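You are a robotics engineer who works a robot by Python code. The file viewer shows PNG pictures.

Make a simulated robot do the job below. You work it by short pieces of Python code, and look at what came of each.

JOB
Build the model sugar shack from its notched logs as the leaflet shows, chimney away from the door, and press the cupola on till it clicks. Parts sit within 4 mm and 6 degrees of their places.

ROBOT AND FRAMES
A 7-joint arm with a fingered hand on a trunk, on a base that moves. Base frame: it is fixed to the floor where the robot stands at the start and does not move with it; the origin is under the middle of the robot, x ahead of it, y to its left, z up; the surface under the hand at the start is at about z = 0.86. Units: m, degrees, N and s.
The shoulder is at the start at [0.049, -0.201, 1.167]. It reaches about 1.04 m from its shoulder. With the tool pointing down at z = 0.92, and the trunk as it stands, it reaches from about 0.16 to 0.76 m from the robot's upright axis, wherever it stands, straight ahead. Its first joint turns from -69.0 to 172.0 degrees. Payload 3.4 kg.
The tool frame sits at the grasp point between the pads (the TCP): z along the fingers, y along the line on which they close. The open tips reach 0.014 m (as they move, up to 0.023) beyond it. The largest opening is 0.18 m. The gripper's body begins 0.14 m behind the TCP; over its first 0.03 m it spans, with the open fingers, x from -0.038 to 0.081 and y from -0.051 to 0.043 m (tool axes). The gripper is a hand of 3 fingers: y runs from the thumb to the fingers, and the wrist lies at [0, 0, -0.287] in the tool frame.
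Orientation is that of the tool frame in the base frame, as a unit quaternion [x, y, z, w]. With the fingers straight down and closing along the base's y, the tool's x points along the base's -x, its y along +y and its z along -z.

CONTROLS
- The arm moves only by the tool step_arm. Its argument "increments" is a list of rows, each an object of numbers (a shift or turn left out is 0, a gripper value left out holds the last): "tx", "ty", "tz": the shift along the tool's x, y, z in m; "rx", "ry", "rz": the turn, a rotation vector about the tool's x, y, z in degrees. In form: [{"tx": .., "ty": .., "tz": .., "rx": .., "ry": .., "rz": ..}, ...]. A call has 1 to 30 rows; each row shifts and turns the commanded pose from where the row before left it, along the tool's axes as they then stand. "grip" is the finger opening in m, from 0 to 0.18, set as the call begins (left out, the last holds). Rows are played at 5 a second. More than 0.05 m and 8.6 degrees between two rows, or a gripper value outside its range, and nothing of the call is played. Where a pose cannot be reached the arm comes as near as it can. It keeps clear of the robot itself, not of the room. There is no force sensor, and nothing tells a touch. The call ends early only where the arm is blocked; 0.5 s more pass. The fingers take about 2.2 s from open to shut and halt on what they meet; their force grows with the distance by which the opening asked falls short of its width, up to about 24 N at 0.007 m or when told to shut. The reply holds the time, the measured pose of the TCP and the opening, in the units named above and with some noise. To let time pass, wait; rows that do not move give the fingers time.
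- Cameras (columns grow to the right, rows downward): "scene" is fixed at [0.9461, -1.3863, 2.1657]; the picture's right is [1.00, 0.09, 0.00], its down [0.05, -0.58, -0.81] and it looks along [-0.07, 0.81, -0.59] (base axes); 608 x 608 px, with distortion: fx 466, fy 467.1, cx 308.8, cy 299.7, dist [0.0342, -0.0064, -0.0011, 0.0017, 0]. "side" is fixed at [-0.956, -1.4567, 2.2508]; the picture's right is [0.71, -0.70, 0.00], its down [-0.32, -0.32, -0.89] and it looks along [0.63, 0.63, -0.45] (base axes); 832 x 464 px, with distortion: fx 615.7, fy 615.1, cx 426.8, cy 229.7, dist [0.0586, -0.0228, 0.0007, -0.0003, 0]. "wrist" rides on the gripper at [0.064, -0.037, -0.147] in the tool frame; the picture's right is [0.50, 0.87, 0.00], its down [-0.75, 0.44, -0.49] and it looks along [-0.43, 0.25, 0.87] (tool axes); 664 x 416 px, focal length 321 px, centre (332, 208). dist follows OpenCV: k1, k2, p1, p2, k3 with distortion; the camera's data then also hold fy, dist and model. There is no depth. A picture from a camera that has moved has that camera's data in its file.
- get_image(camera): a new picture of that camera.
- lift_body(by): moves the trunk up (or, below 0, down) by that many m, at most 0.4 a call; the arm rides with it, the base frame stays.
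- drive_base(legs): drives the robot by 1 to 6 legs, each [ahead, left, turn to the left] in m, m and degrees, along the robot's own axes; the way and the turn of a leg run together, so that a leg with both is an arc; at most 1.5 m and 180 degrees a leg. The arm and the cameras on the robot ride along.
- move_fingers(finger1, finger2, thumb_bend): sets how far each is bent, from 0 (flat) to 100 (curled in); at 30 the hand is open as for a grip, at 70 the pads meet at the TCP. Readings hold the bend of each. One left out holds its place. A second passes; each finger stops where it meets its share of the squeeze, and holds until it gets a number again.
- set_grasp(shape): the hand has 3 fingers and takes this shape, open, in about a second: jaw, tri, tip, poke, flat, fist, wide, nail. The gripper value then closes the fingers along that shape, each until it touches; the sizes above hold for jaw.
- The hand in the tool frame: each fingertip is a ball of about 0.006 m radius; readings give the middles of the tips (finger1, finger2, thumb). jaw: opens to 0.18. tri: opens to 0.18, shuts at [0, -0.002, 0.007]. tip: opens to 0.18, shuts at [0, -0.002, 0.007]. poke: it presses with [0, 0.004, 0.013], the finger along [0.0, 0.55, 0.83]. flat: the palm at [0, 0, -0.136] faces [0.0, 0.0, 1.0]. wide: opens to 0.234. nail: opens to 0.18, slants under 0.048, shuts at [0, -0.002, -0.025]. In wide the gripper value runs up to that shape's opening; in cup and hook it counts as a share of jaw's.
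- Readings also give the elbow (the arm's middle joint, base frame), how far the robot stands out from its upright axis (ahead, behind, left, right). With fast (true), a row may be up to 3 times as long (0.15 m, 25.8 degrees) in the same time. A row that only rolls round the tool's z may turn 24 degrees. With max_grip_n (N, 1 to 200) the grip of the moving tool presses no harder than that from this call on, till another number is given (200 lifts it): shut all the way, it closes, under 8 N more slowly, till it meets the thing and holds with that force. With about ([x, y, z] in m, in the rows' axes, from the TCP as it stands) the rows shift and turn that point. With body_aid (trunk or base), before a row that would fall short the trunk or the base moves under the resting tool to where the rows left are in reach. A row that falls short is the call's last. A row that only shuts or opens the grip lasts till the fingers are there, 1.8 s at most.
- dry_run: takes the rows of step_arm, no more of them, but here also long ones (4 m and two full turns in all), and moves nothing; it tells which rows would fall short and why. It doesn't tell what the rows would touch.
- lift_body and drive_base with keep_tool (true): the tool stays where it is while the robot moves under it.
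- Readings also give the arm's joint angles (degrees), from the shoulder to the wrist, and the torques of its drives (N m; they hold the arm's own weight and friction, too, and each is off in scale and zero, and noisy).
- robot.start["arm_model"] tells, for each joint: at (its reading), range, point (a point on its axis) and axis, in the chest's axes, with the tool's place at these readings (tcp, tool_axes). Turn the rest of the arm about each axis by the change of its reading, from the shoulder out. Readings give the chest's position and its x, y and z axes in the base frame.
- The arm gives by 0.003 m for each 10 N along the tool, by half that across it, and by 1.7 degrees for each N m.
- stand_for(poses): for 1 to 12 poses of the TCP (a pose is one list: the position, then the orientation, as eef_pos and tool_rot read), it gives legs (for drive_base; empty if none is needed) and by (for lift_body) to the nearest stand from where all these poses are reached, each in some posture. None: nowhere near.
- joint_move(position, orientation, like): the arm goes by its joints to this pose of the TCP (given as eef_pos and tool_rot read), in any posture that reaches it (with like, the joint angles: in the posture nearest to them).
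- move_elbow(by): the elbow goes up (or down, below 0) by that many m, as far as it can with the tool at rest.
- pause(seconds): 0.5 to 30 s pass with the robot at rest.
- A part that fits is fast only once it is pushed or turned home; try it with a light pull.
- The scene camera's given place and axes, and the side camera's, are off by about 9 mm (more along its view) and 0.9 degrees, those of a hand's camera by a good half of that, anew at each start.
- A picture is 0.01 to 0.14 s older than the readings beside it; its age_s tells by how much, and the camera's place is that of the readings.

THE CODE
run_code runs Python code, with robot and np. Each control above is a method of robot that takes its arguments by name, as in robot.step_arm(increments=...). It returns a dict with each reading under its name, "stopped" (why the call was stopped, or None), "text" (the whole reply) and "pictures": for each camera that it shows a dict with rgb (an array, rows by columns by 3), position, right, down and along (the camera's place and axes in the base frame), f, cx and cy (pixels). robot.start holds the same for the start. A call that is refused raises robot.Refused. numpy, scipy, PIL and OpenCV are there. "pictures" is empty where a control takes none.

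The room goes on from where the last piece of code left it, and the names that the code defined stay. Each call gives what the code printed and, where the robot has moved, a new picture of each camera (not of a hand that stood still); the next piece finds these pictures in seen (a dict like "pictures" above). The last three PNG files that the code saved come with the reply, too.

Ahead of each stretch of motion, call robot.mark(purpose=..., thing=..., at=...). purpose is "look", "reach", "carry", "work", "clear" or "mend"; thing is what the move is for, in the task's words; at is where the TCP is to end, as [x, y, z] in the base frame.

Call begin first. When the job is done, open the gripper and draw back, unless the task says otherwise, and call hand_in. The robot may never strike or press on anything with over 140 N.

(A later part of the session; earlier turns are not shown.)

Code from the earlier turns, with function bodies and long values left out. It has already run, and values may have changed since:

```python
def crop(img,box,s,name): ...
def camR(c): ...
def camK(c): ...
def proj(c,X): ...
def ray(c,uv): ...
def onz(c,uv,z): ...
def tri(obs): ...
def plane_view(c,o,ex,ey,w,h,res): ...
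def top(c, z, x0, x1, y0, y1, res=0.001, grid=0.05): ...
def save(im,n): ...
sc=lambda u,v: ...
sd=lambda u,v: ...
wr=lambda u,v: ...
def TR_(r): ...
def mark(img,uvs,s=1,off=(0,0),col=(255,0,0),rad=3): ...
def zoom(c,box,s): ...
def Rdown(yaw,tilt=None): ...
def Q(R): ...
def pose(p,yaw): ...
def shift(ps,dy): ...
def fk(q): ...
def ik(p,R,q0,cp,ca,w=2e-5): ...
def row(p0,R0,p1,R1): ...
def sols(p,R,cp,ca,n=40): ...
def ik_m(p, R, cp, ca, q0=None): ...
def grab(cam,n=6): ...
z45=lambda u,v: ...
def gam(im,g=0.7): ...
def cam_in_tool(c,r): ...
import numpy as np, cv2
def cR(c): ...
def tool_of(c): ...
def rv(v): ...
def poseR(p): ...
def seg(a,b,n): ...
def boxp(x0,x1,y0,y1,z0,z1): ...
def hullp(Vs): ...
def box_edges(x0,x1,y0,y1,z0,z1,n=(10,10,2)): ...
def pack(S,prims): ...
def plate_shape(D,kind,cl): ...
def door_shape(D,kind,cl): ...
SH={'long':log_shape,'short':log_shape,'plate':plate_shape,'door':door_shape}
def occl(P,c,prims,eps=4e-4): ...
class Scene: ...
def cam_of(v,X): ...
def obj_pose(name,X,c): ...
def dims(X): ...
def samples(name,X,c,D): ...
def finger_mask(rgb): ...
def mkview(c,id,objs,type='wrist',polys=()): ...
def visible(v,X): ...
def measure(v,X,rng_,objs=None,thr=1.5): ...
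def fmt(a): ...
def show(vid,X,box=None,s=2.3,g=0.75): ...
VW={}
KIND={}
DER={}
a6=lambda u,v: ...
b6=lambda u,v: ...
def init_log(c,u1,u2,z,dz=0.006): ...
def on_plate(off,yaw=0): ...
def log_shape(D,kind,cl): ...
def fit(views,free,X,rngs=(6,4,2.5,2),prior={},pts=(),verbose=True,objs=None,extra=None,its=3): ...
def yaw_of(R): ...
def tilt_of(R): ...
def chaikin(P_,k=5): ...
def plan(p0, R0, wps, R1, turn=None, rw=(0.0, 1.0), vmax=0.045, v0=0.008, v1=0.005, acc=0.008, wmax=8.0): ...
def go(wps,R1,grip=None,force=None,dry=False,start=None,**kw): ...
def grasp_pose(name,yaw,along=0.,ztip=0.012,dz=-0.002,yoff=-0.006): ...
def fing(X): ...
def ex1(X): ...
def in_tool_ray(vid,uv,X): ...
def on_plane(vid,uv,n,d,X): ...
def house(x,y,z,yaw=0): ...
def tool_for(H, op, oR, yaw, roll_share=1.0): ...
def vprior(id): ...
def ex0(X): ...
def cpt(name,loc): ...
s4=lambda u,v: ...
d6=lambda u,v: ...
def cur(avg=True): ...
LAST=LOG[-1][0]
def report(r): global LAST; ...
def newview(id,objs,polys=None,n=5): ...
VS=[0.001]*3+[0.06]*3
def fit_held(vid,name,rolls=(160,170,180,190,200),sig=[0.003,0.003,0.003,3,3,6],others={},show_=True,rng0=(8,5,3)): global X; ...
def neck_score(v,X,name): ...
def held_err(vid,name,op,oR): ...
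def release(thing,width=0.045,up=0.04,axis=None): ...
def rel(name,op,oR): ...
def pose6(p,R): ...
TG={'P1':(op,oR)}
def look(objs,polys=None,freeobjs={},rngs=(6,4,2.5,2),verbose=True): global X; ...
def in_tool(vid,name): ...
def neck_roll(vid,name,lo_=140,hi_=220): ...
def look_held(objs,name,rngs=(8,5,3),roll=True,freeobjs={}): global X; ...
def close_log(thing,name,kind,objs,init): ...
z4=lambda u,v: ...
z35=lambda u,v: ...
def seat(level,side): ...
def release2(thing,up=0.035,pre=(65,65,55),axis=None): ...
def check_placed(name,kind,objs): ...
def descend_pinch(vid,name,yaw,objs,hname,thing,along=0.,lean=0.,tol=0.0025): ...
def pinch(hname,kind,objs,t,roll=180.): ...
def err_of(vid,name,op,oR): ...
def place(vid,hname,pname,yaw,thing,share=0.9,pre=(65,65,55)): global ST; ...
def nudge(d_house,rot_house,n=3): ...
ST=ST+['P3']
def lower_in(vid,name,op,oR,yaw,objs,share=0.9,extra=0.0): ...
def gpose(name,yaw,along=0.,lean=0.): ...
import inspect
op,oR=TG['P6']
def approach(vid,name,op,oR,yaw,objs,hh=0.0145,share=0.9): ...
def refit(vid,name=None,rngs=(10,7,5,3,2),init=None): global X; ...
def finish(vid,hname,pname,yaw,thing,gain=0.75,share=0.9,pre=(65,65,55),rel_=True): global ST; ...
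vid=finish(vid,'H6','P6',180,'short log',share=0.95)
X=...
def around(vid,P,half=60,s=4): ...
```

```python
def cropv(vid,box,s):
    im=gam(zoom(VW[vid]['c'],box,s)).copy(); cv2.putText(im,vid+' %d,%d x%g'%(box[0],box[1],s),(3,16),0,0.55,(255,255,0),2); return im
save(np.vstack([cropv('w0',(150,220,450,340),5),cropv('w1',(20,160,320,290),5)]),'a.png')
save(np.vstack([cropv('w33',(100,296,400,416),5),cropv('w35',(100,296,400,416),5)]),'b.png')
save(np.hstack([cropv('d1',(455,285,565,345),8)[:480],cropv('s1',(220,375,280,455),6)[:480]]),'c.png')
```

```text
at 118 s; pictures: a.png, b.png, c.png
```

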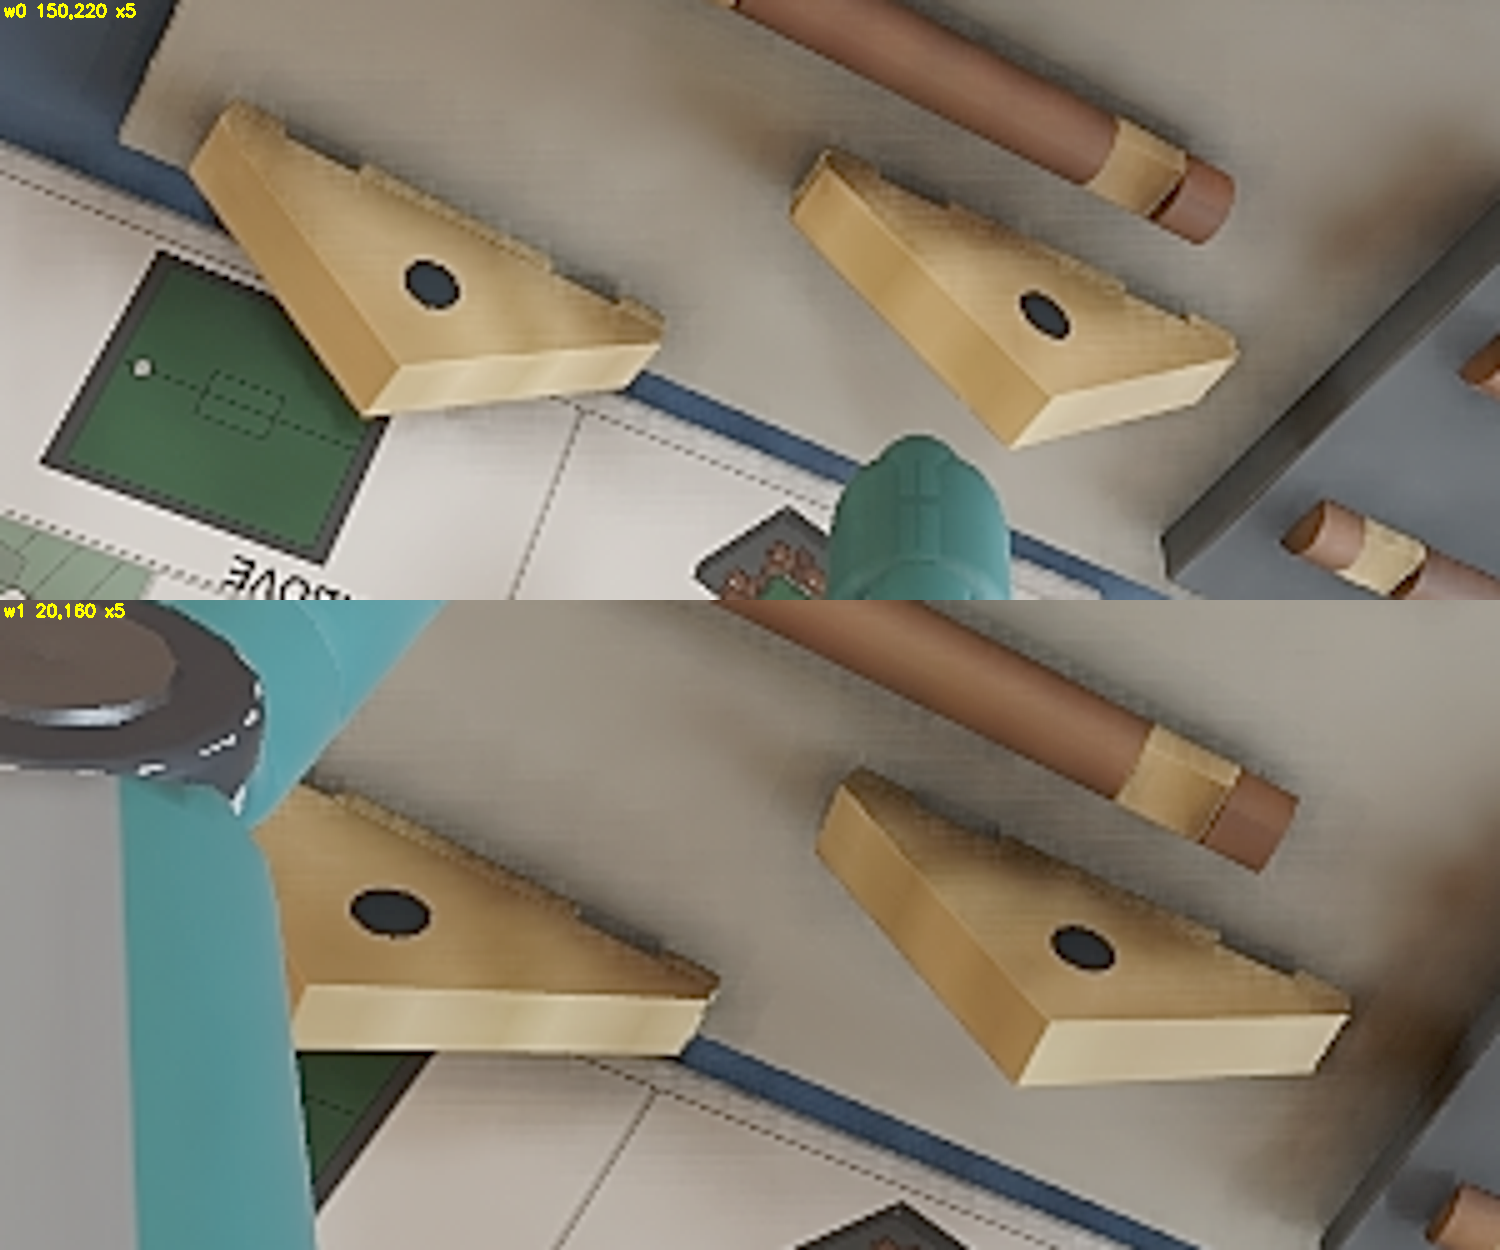

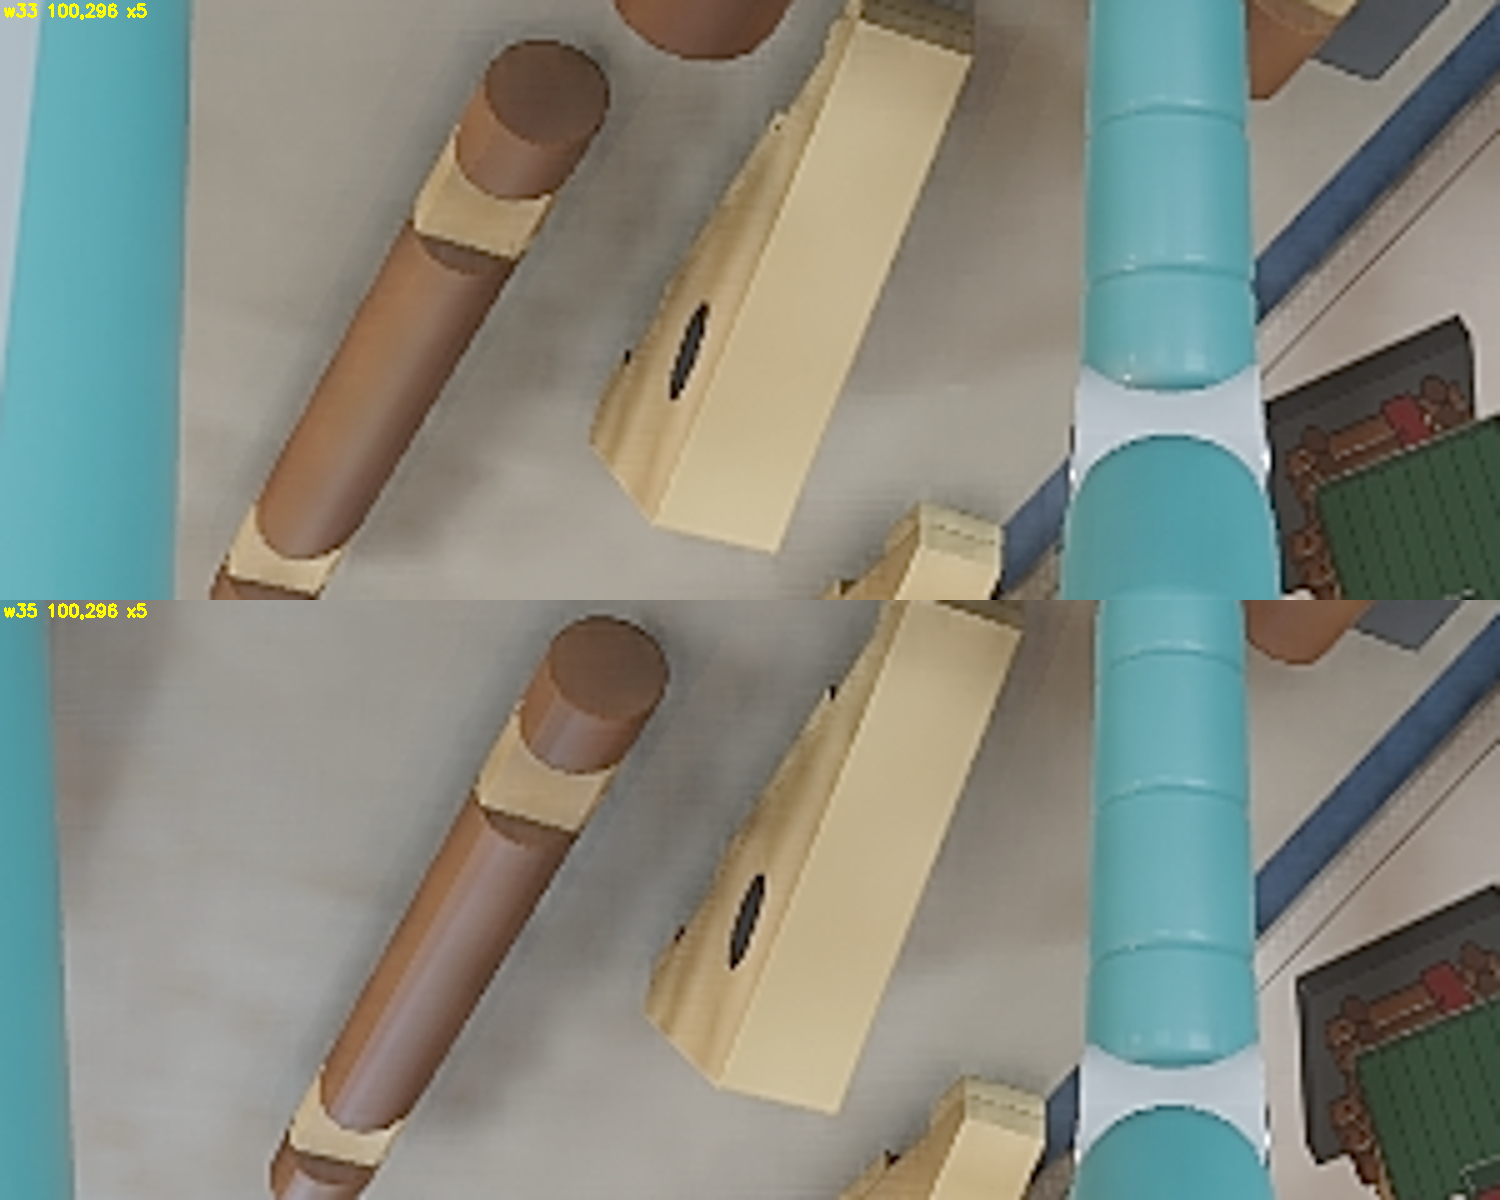

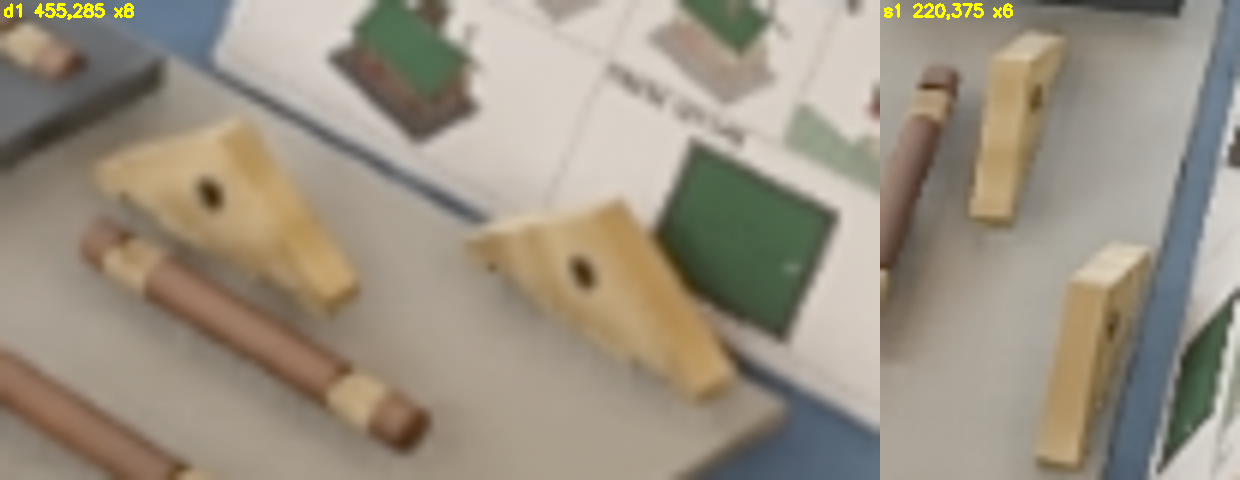

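```python
import dis
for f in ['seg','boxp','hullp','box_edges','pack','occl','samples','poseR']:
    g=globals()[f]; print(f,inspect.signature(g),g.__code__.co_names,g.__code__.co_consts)
print({k:np.round(X[k],4) for k in X if k.startswith('d:')}); print(SH.keys(),DER.keys())
D=dims(X); o=SH['plate'](D,'plate',np.array([0.1,0.1,0.3])); print([type(a) for a in o],o[0].shape,o[1].shape,o[2])
s=seg(np.array([0,0,0.]),np.array([0.01,0,0]),3) if len(inspect.signature(seg).parameters)>2 else seg(np.array([0,0,0.]),np.array([0.01,0,0])); print(s)
print(hullp(np.array([[0,0,0],[1,0,0],[0,1,0],[0,0,1.]])))
```

```text
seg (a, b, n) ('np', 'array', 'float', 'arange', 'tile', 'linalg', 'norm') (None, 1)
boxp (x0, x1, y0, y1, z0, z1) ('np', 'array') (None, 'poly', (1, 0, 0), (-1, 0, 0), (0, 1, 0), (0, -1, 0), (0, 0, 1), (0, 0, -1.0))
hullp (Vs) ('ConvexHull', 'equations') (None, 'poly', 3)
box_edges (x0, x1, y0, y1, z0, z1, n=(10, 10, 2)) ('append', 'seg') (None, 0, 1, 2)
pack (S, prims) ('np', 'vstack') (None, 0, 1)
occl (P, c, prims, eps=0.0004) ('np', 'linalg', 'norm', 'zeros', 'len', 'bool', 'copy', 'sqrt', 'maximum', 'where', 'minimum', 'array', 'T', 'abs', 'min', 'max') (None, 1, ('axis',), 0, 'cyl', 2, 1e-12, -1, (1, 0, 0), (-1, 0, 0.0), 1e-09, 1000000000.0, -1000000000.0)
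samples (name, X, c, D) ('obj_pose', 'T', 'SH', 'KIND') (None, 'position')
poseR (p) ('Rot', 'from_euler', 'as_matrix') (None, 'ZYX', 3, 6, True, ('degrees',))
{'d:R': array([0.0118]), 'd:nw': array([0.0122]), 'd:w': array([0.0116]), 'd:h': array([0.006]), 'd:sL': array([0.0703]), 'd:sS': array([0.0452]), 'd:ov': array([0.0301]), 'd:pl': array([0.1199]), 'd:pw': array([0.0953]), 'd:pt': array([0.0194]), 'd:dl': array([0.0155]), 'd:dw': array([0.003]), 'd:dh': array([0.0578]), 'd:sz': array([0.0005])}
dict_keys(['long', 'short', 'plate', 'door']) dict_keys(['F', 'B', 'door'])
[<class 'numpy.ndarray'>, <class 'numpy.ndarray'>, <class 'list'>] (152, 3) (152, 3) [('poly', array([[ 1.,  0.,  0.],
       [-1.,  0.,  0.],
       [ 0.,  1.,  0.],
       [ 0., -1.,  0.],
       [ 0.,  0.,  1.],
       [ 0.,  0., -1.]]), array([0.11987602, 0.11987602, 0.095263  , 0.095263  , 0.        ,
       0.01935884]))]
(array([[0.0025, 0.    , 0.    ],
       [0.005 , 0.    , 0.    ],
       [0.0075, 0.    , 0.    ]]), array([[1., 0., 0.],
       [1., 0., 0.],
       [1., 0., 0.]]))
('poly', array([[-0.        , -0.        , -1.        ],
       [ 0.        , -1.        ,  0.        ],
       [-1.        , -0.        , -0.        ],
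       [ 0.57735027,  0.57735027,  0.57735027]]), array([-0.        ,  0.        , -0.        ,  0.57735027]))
at 118 s; pictures: none, as the robot has not moved
```

```python
def gable_shape(D,kind,cl):
    l,t,b,e,h,nw,s=D['gl'],D['gt'],D['gb'],D['ge'],D['gh'],D['gnw'],D['sS']; c=-0.006
    prof=[(-l,-b),(-s-nw,-b),(-s-nw,c),(-s+nw,c),(-s+nw,-b),(s-nw,-b),(s-nw,c),(s+nw,c),(s+nw,-b),(l,-b),(l,e),(0,h),(-l,e)]
    ns=[2,1,5,1,12,1,5,1,2,3,20,20,3]; S=[]
    for i,(a,n) in enumerate(zip(prof,ns)):
        b_=prof[(i+1)%len(prof)]
        for y in (-t,t): S.append(seg((a[0],y,a[1]),(b_[0],y,b_[1]),n))
    for a in [(-l,-b),(l,-b),(l,e),(0,h),(-l,e)]: S.append(seg((a[0],-t,a[1]),(a[0],t,a[1]),6))
    th=np.linspace(0,2*np.pi,16,endpoint=False)
    for y in (-t-D['gp'],t+D['gp']):
        S.append((np.c_[D['gr']*np.cos(th),0*th+y,D['gz']+D['gr']*np.sin(th)],np.c_[-np.sin(th),0*th,np.cos(th)]))
    pr=[hullp(np.array([(x,y,z) for x,z in [(-l,c),(l,c),(l,e),(0,h),(-l,e)] for y in (-t,t)])),boxp(-l,-s-nw,-t,t,-b,c+1e-3),boxp(-s+nw,s-nw,-t,t,-b,c+1e-3),boxp(s+nw,l,-t,t,-b,c+1e-3)]
    return pack(S,pr)
SH['gable']=gable_shape; KIND['G1']=KIND['G2']='gable'
def px(box,s,u,v): return np.array([box[0]+u/s-0.5,box[1]+v/s-0.5])
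c0,c1,c33=[cam_of(VW[v],X) for v in ('w0','w1','w33')]
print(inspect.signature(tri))
A0=lambda u,v:px((150,220),5,u,v); A1=lambda u,v:px((20,160),5,u,v-600); A33=lambda u,v:px((100,296),5,u,v)
PT={'G1':[('w0',A0(1052,396),('ap',1)),('w0',A0(1013,447),('ap',-1)),('w0',A0(1234,356),('e+',1)),('w0',A0(1200,403),('e+',-1)),('w0',A0(828,165),('e-',1)),('w0',A0(791,213),('e-',-1)),
 ('w1',A1(1049,1020),('ap',1)),('w1',A1(1018,1085),('ap',-1)),('w1',A1(1347,1014),('e+',1)),('w1',A1(1313,1074),('e+',-1)),('w1',A1(846,785),('e-',1)),('w1',A1(815,848),('e-',-1)),
 ('w33',A33(653,522),('ap',1)),('w33',A33(778,553),('ap',-1)),('w33',A33(856,20),('e+',1)),('w33',A33(972,56),('e+',-1))],
 'G2':[('w0',A0(400,365),('ap',1)),('w0',A0(364,416),('ap',-1)),('w0',A0(660,342),('e+',1)),('w0',A0(627,390),('e+',-1)),('w0',A0(225,122),('e-',1)),('w0',A0(190,170),('e-',-1)),
 ('w1',A1(305,984),('ap',1)),('w1',A1(712,997),('e+',1)),('w1',A1(680,1056),('e+',-1)),('w33',A33(921,545),('e+',1)),('w33',A33(1000,563),('e+',-1))]}
def gpt(name,k):
    def f(X,c):
        D=dims(X); p,R=obj_pose(name,X,c); x,z={'ap':(0,D['gh']),'e+':(D['gl'],D['ge']),'e-':(-D['gl'],D['ge'])}[k[0]]
        return p+R@np.array([x,k[1]*D['gt'],z])
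    return f
for k,v in dict(gl=0.07,gt=0.0115,gb=0.012,ge=0.003,gh=0.055,gnw=0.0125,gr=0.008,gz=0.02,gp=0.0003).items(): X['d:'+k]=np.array([v])
X['G1']=np.array([0.59,-0.21,0.888,88.4,0,0]); X['G2']=np.array([0.67,-0.37,0.888,88.4,0,0])
pts=[(v,gpt(n,k),uv,0.7) for n in PT for v,uv,k in PT[n]]
X=fit([],{'G1':[0.02,0.02,0.0003,10,0,0],'G2':[0.02,0.02,0.0003,10,0,0],'d:gl':0.02,'d:gt':0.005,'d:ge':0.01,'d:gh':0.02},X,rngs=(0,0),pts=pts)
for v in ['w0','w1','s1','d1','w33','w34','w35','w39','w40','w41','w46','w47','w48','w49']:
    VW[v]['objs']=list(dict.fromkeys(VW[v]['objs']+['G1','G2']))
save(np.vstack([show('w0',X,(150,220,450,340),5),show('w1',X,(20,160,320,290),5)]),'a.png')
```

```text
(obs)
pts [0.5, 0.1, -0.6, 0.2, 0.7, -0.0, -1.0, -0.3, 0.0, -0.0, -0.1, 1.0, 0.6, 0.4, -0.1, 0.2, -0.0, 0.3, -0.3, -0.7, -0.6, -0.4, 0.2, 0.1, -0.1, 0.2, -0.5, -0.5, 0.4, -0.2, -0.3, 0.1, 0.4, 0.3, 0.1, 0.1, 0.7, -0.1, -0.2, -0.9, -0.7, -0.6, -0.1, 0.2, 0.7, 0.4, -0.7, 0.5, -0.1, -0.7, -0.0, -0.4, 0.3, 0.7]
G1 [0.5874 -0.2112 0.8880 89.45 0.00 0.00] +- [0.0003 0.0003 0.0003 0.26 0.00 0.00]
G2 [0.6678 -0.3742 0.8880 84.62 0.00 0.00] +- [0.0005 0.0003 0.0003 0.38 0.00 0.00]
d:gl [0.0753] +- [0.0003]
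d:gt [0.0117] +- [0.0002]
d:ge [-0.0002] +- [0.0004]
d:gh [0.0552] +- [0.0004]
at 118 s; pictures: a.png
```

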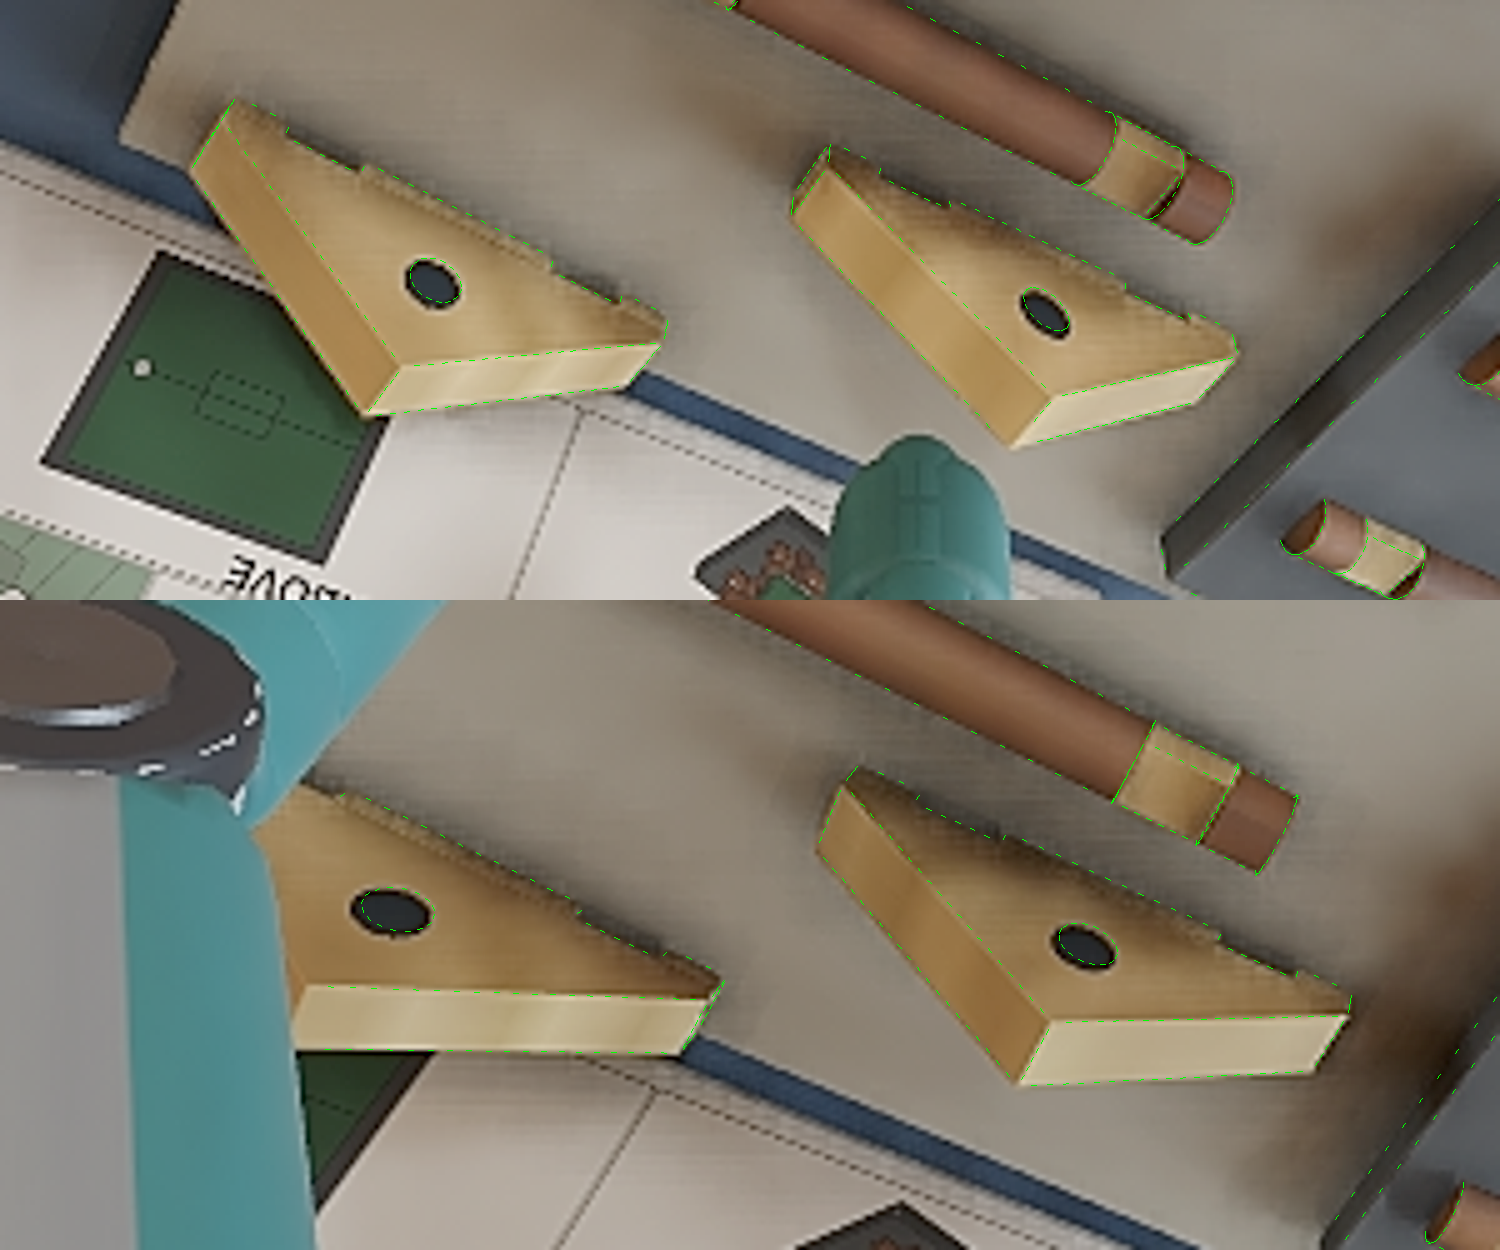

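```python
GV=['w0','w1','s1','d1','w33','w34','w35','w39','w40','w41','w46','w47','w48','w49']
X=fit(GV,{'G1':[0.003,0.003,0.0003,2,0,0],'G2':[0.003,0.003,0.0003,2,0,0],'d:gl':0.002,'d:gt':0.001,'d:ge':0.002,'d:gh':0.002,'d:gr':0.002,'d:gz':0.003,'d:gnw':0.0005,'d:gb':0.0005,'d:gp':0.0003},X,rngs=(3,2.5,2),objs=['G1','G2'])
for nm,yw in (('L2',268),('L3',268),('L3',88),('G1',88),('G1',268),('G2',88),('G2',268)):
    gp,gR=gpose(nm,yw)
    if nm[0]=='G': gp=gp+[0,0,0.03]
    p,R=cur(); print(nm,yw,np.round(gp,3)); go([p+[0,0,0.03],gp+[0,0,0.11],gp],gR,turn=yw-178,rw=(0.1,0.8),v0=0.03,v1=0.03,acc=0.02,dry=True)
```

```text
w0 G1:142/0.15 G2:159/0.14
w1 G1:150/0.19 G2:82/0.17
s1 G1:92/0.20 G2:97/0.16
d1 G1:86/0.15 G2:81/0.33
w33 G1:123/0.30 G2:25/0.27
w34 G1:92/0.29
w35 G1:127/0.15 G2:35/0.22
w39 G1:72/0.06
w40 G1:55/0.06
w41 G1:51/0.06
w46 G1:24/0.18 G2:61/0.20
w47 G1:45/0.26 G2:39/0.72
w48 G1:36/0.35 G2:22/0.53
w49 G1:5/0.53 G2:55/0.68
G1 [0.5881 -0.2114 0.8882 89.56 0.00 0.00] +- [0.0000 0.0001 0.0002 0.05 0.00 0.00]
G2 [0.6678 -0.3746 0.8884 84.48 0.00 0.00] +- [0.0001 0.0001 0.0002 0.09 0.00 0.00]
d:gl [0.0753] +- [0.0001]
d:gt [0.0117] +- [0.0000]
d:ge [-0.0004] +- [0.0002]
d:gh [0.0551] +- [0.0002]
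d:gr [0.0087] +- [0.0001]
d:gz [0.0219] +- [0.0002]
d:gnw [0.0124] +- [0.0003]
d:gb [0.0113] +- [0.0002]
d:gp [0.0001] +- [0.0001]
L2 268 [ 0.431 -0.277  0.892]
15 rows; DRY: every row is in reach
fingertips at the last pose, as now bent (base frame): [[0.441, -0.263, 0.885], [0.44, -0.293, 0.885], [0.392, -0.277, 0.885]]
L3 268 [ 0.542 -0.28   0.891]
14 rows; DRY: every row is in reach
fingertips at the last pose, as now bent (base frame): [[0.552, -0.267, 0.885], [0.551, -0.297, 0.885], [0.503, -0.28, 0.885]]
L3 88 [ 0.516 -0.279  0.891]
14 rows; DRY: every row is in reach
fingertips at the last pose, as now bent (base frame): [[0.507, -0.295, 0.885], [0.508, -0.265, 0.885], [0.556, -0.282, 0.885]]
G1 88 [ 0.575 -0.211  0.922]
14 rows; DRY: every row is in reach
fingertips at the last pose, as now bent (base frame): [[0.566, -0.227, 0.916], [0.567, -0.197, 0.916], [0.615, -0.213, 0.916]]
G1 268 [ 0.601 -0.211  0.922]
14 rows; DRY: every row is in reach
fingertips at the last pose, as now bent (base frame): [[0.611, -0.198, 0.916], [0.611, -0.228, 0.916], [0.562, -0.212, 0.915]]
G2 88 [ 0.655 -0.373  0.922]
16 rows; DRY: every row is in reach
fingertips at the last pose, as now bent (base frame): [[0.644, -0.389, 0.916], [0.647, -0.359, 0.916], [0.695, -0.379, 0.917]]
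G2 268 [ 0.681 -0.376  0.922]
15 rows; DRY: would fall short: row 12, 13, 14 (row 12: joint 7 at its end (1 is at the shoulder); short by 0.02 m and 5.0 degrees; another posture of the arm reaches the last pose; with body_aid the robot looks for a place from which the rows are in reach)
fingertips at the last pose, as now bent (base frame): [[0.692, -0.363, 0.917], [0.689, -0.393, 0.917], [0.641, -0.373, 0.916]]
at 118 s; pictures: scene, wrist, side
```

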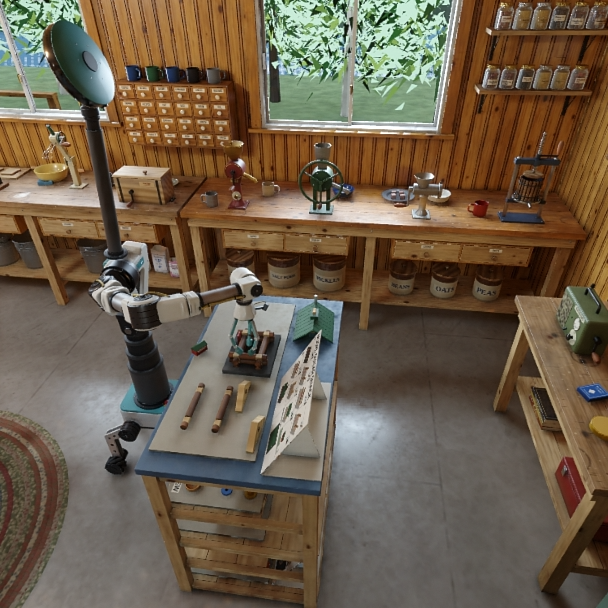

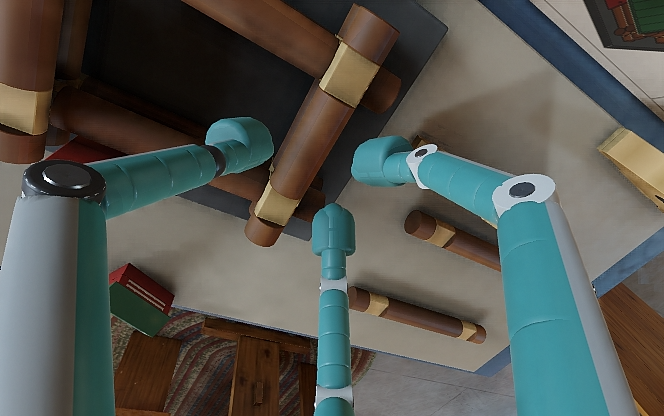

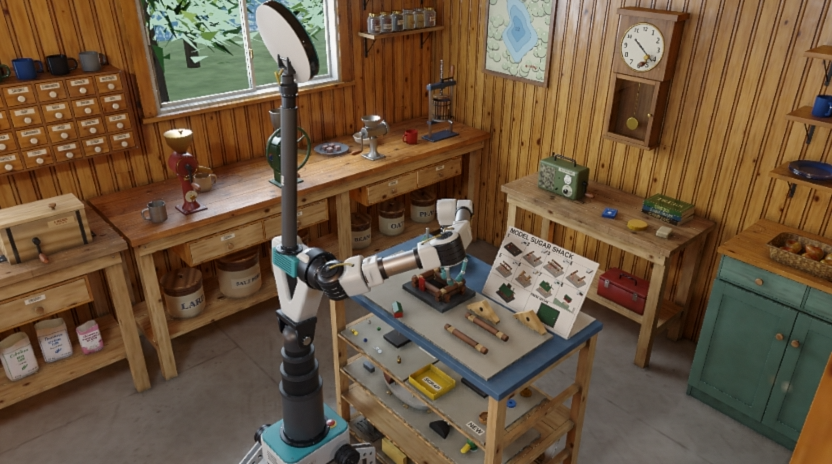

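```python
gp,gR=gpose('L2',268); p,R=cur()
robot.mark(purpose='reach',thing='long log',at=gp.tolist())
r=go([p+[0,0,0.02],[0.53,-0.12,1.0],[gp[0]+0.01,gp[1]+0.02,0.985],gp+[0,0,0.055],gp+[0,0,0.033]],gR,turn=90,rw=(0.03,0.88),v0=0.012,v1=0.006,acc=0.005)
vid=look(['L2','L3','G1','G2','plate'],freeobjs={'L2':[0.002,0.002,0.0005,3,0,3]},rngs=(12,8,5,3,2)); in_tool(vid,'L2'); save(show(vid,X),'a.png')
```

```text
17 rows
t 121.4 stopped None tcp [ 0.4312 -0.28    0.9253] yaw -91.68 tilt [-0.33 -0.07] grip 0.0368
  tips [[0.0145, 0.0089, 0.0071], [-0.0145, 0.0092, 0.0072], [0.0001, -0.0398, 0.0066]] q [122.9, 87.5, -110.8, 101.9, -88.2, 96.3, -164.1] tau [9.67, -7.93, 10.03, 0.1, 1.1, -0.19, 0.12]
w50 L2:119/0.15 L3:152/0.22 G1:46/0.60 G2:26/0.27
v:w50 [0.0019 -0.0012 0.0002 0.00 -0.03 0.03] +- [0.0001 0.0001 0.0002 0.04 0.05 0.04]
L2 [0.4184 -0.2765 0.8877 88.33 0.00 0.67] +- [0.0001 0.0001 0.0002 0.07 0.00 1.35]
L2 in tool [ 0.0049 -0.0154  0.0373] yaw 0.0
at 121 s; pictures: scene, wrist, side, a.png
```

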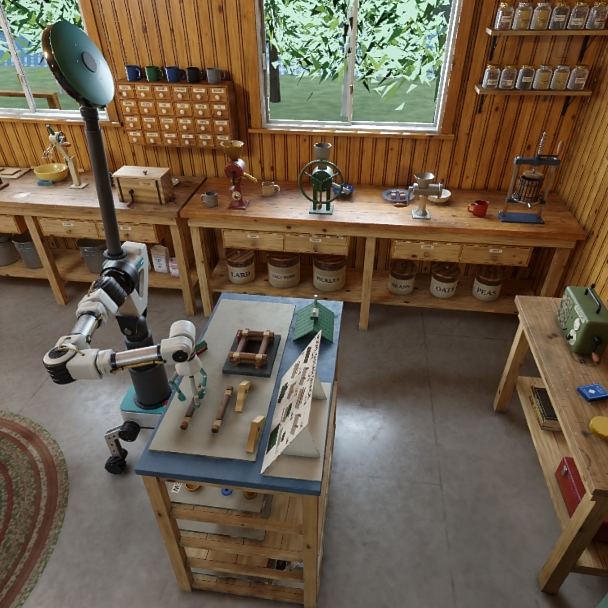

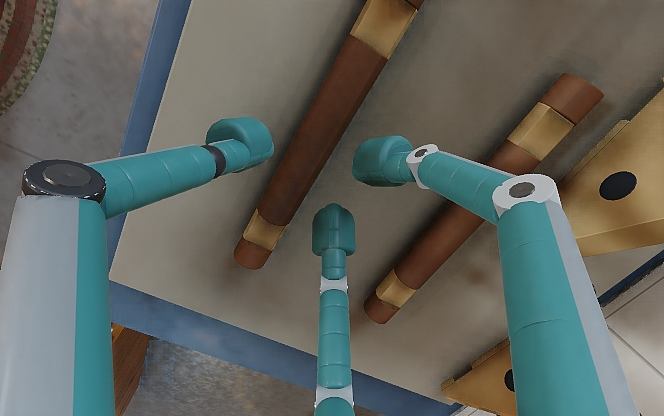

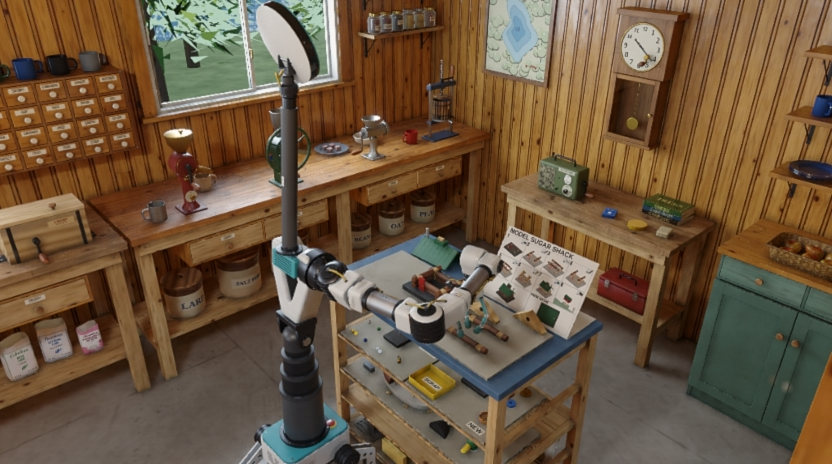

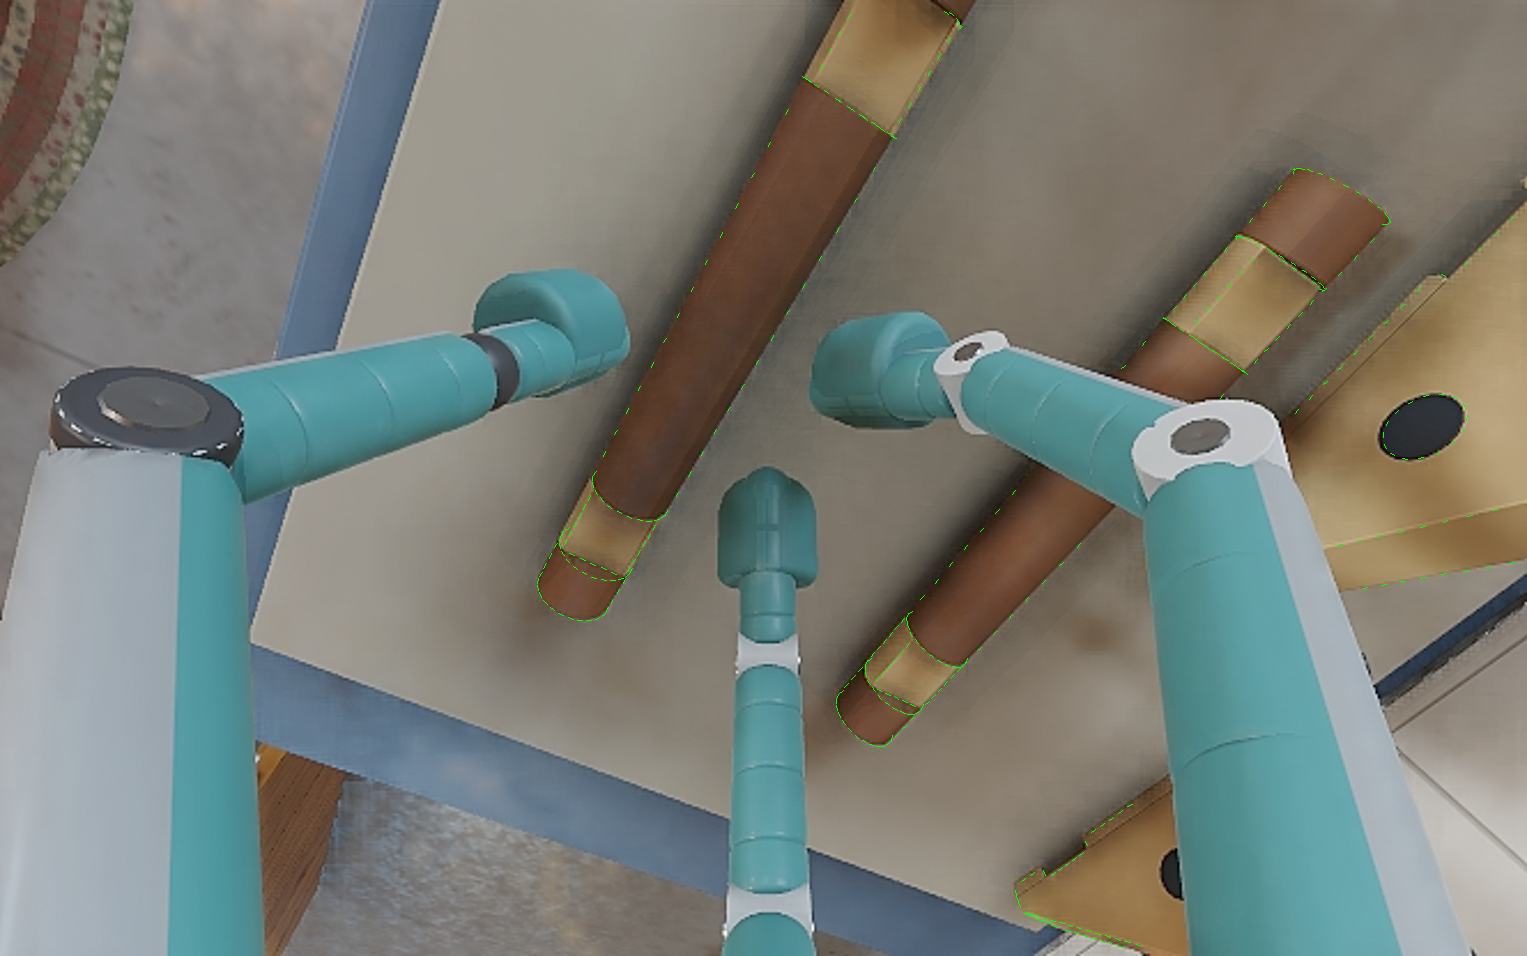

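```python
vid=descend_pinch(vid,'L2',268,['L3','G1','G2'],'H7','long log',along=-0.001)
```

```text
6 rows
t 123.0 stopped None tcp [ 0.4296 -0.2725  0.8922] yaw -91.67 tilt [0.19 0.06] grip 0.0368
  tips [[0.0145, 0.0089, 0.0071], [-0.0145, 0.0092, 0.0072], [0.0001, -0.0398, 0.0066]] q [119.4, 87.9, -112.1, 103.1, -88.9, 91.4, -163.3] tau [9.82, -7.51, 9.91, -0.09, 1.1, -0.18, 0.02]
w51 L3:138/0.23 G1:28/1.24 G2:4/0.87 L2:121/0.22
v:w51 [0.0029 -0.0015 -0.0015 0.04 -0.02 -0.03] +- [0.0001 0.0001 0.0002 0.05 0.06 0.05]
L2 [0.4184 -0.2766 0.8879 88.39 0.00 1.28] +- [0.0001 0.0001 0.0002 0.06 0.00 1.01]
L2 in tool [-0.0031 -0.0133  0.0029] yaw -0.1
t 124.4 stopped None tcp [ 0.4296 -0.2726  0.8923] yaw -91.68 tilt [0.18 0.07] grip 0.0168
  tips [[0.0049, 0.0039, 0.007], [-0.0042, 0.0042, 0.0062], [0.0002, -0.0289, 0.0076]] q [119.4, 87.9, -112.1, 103.1, -88.9, 91.4, -163.3] tau [10.03, -7.28, 9.9, -0.01, 1.14, -0.1, 0.09]
[70.0, 70.0, 61.0]
roll peaks [(12.7, 179.0), (7.9, 169.0), (7.7, 167.0), (6.9, 173.0)] smooth 177.0
w52 L3:149/0.25 G1:37/0.92 G2:18/0.97 H7:120/0.19
v:w52 [0.0030 -0.0017 -0.0018 0.06 -0.02 -0.00] +- [0.0001 0.0001 0.0002 0.05 0.05 0.04]
H7 [-0.0027 -0.0123 0.0026 -0.39 -0.26 177.00] +- [0.0001 0.0001 0.0003 0.06 0.21 0.00]
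at 124 s; pictures: scene, wrist, side, a.png, b.png
```

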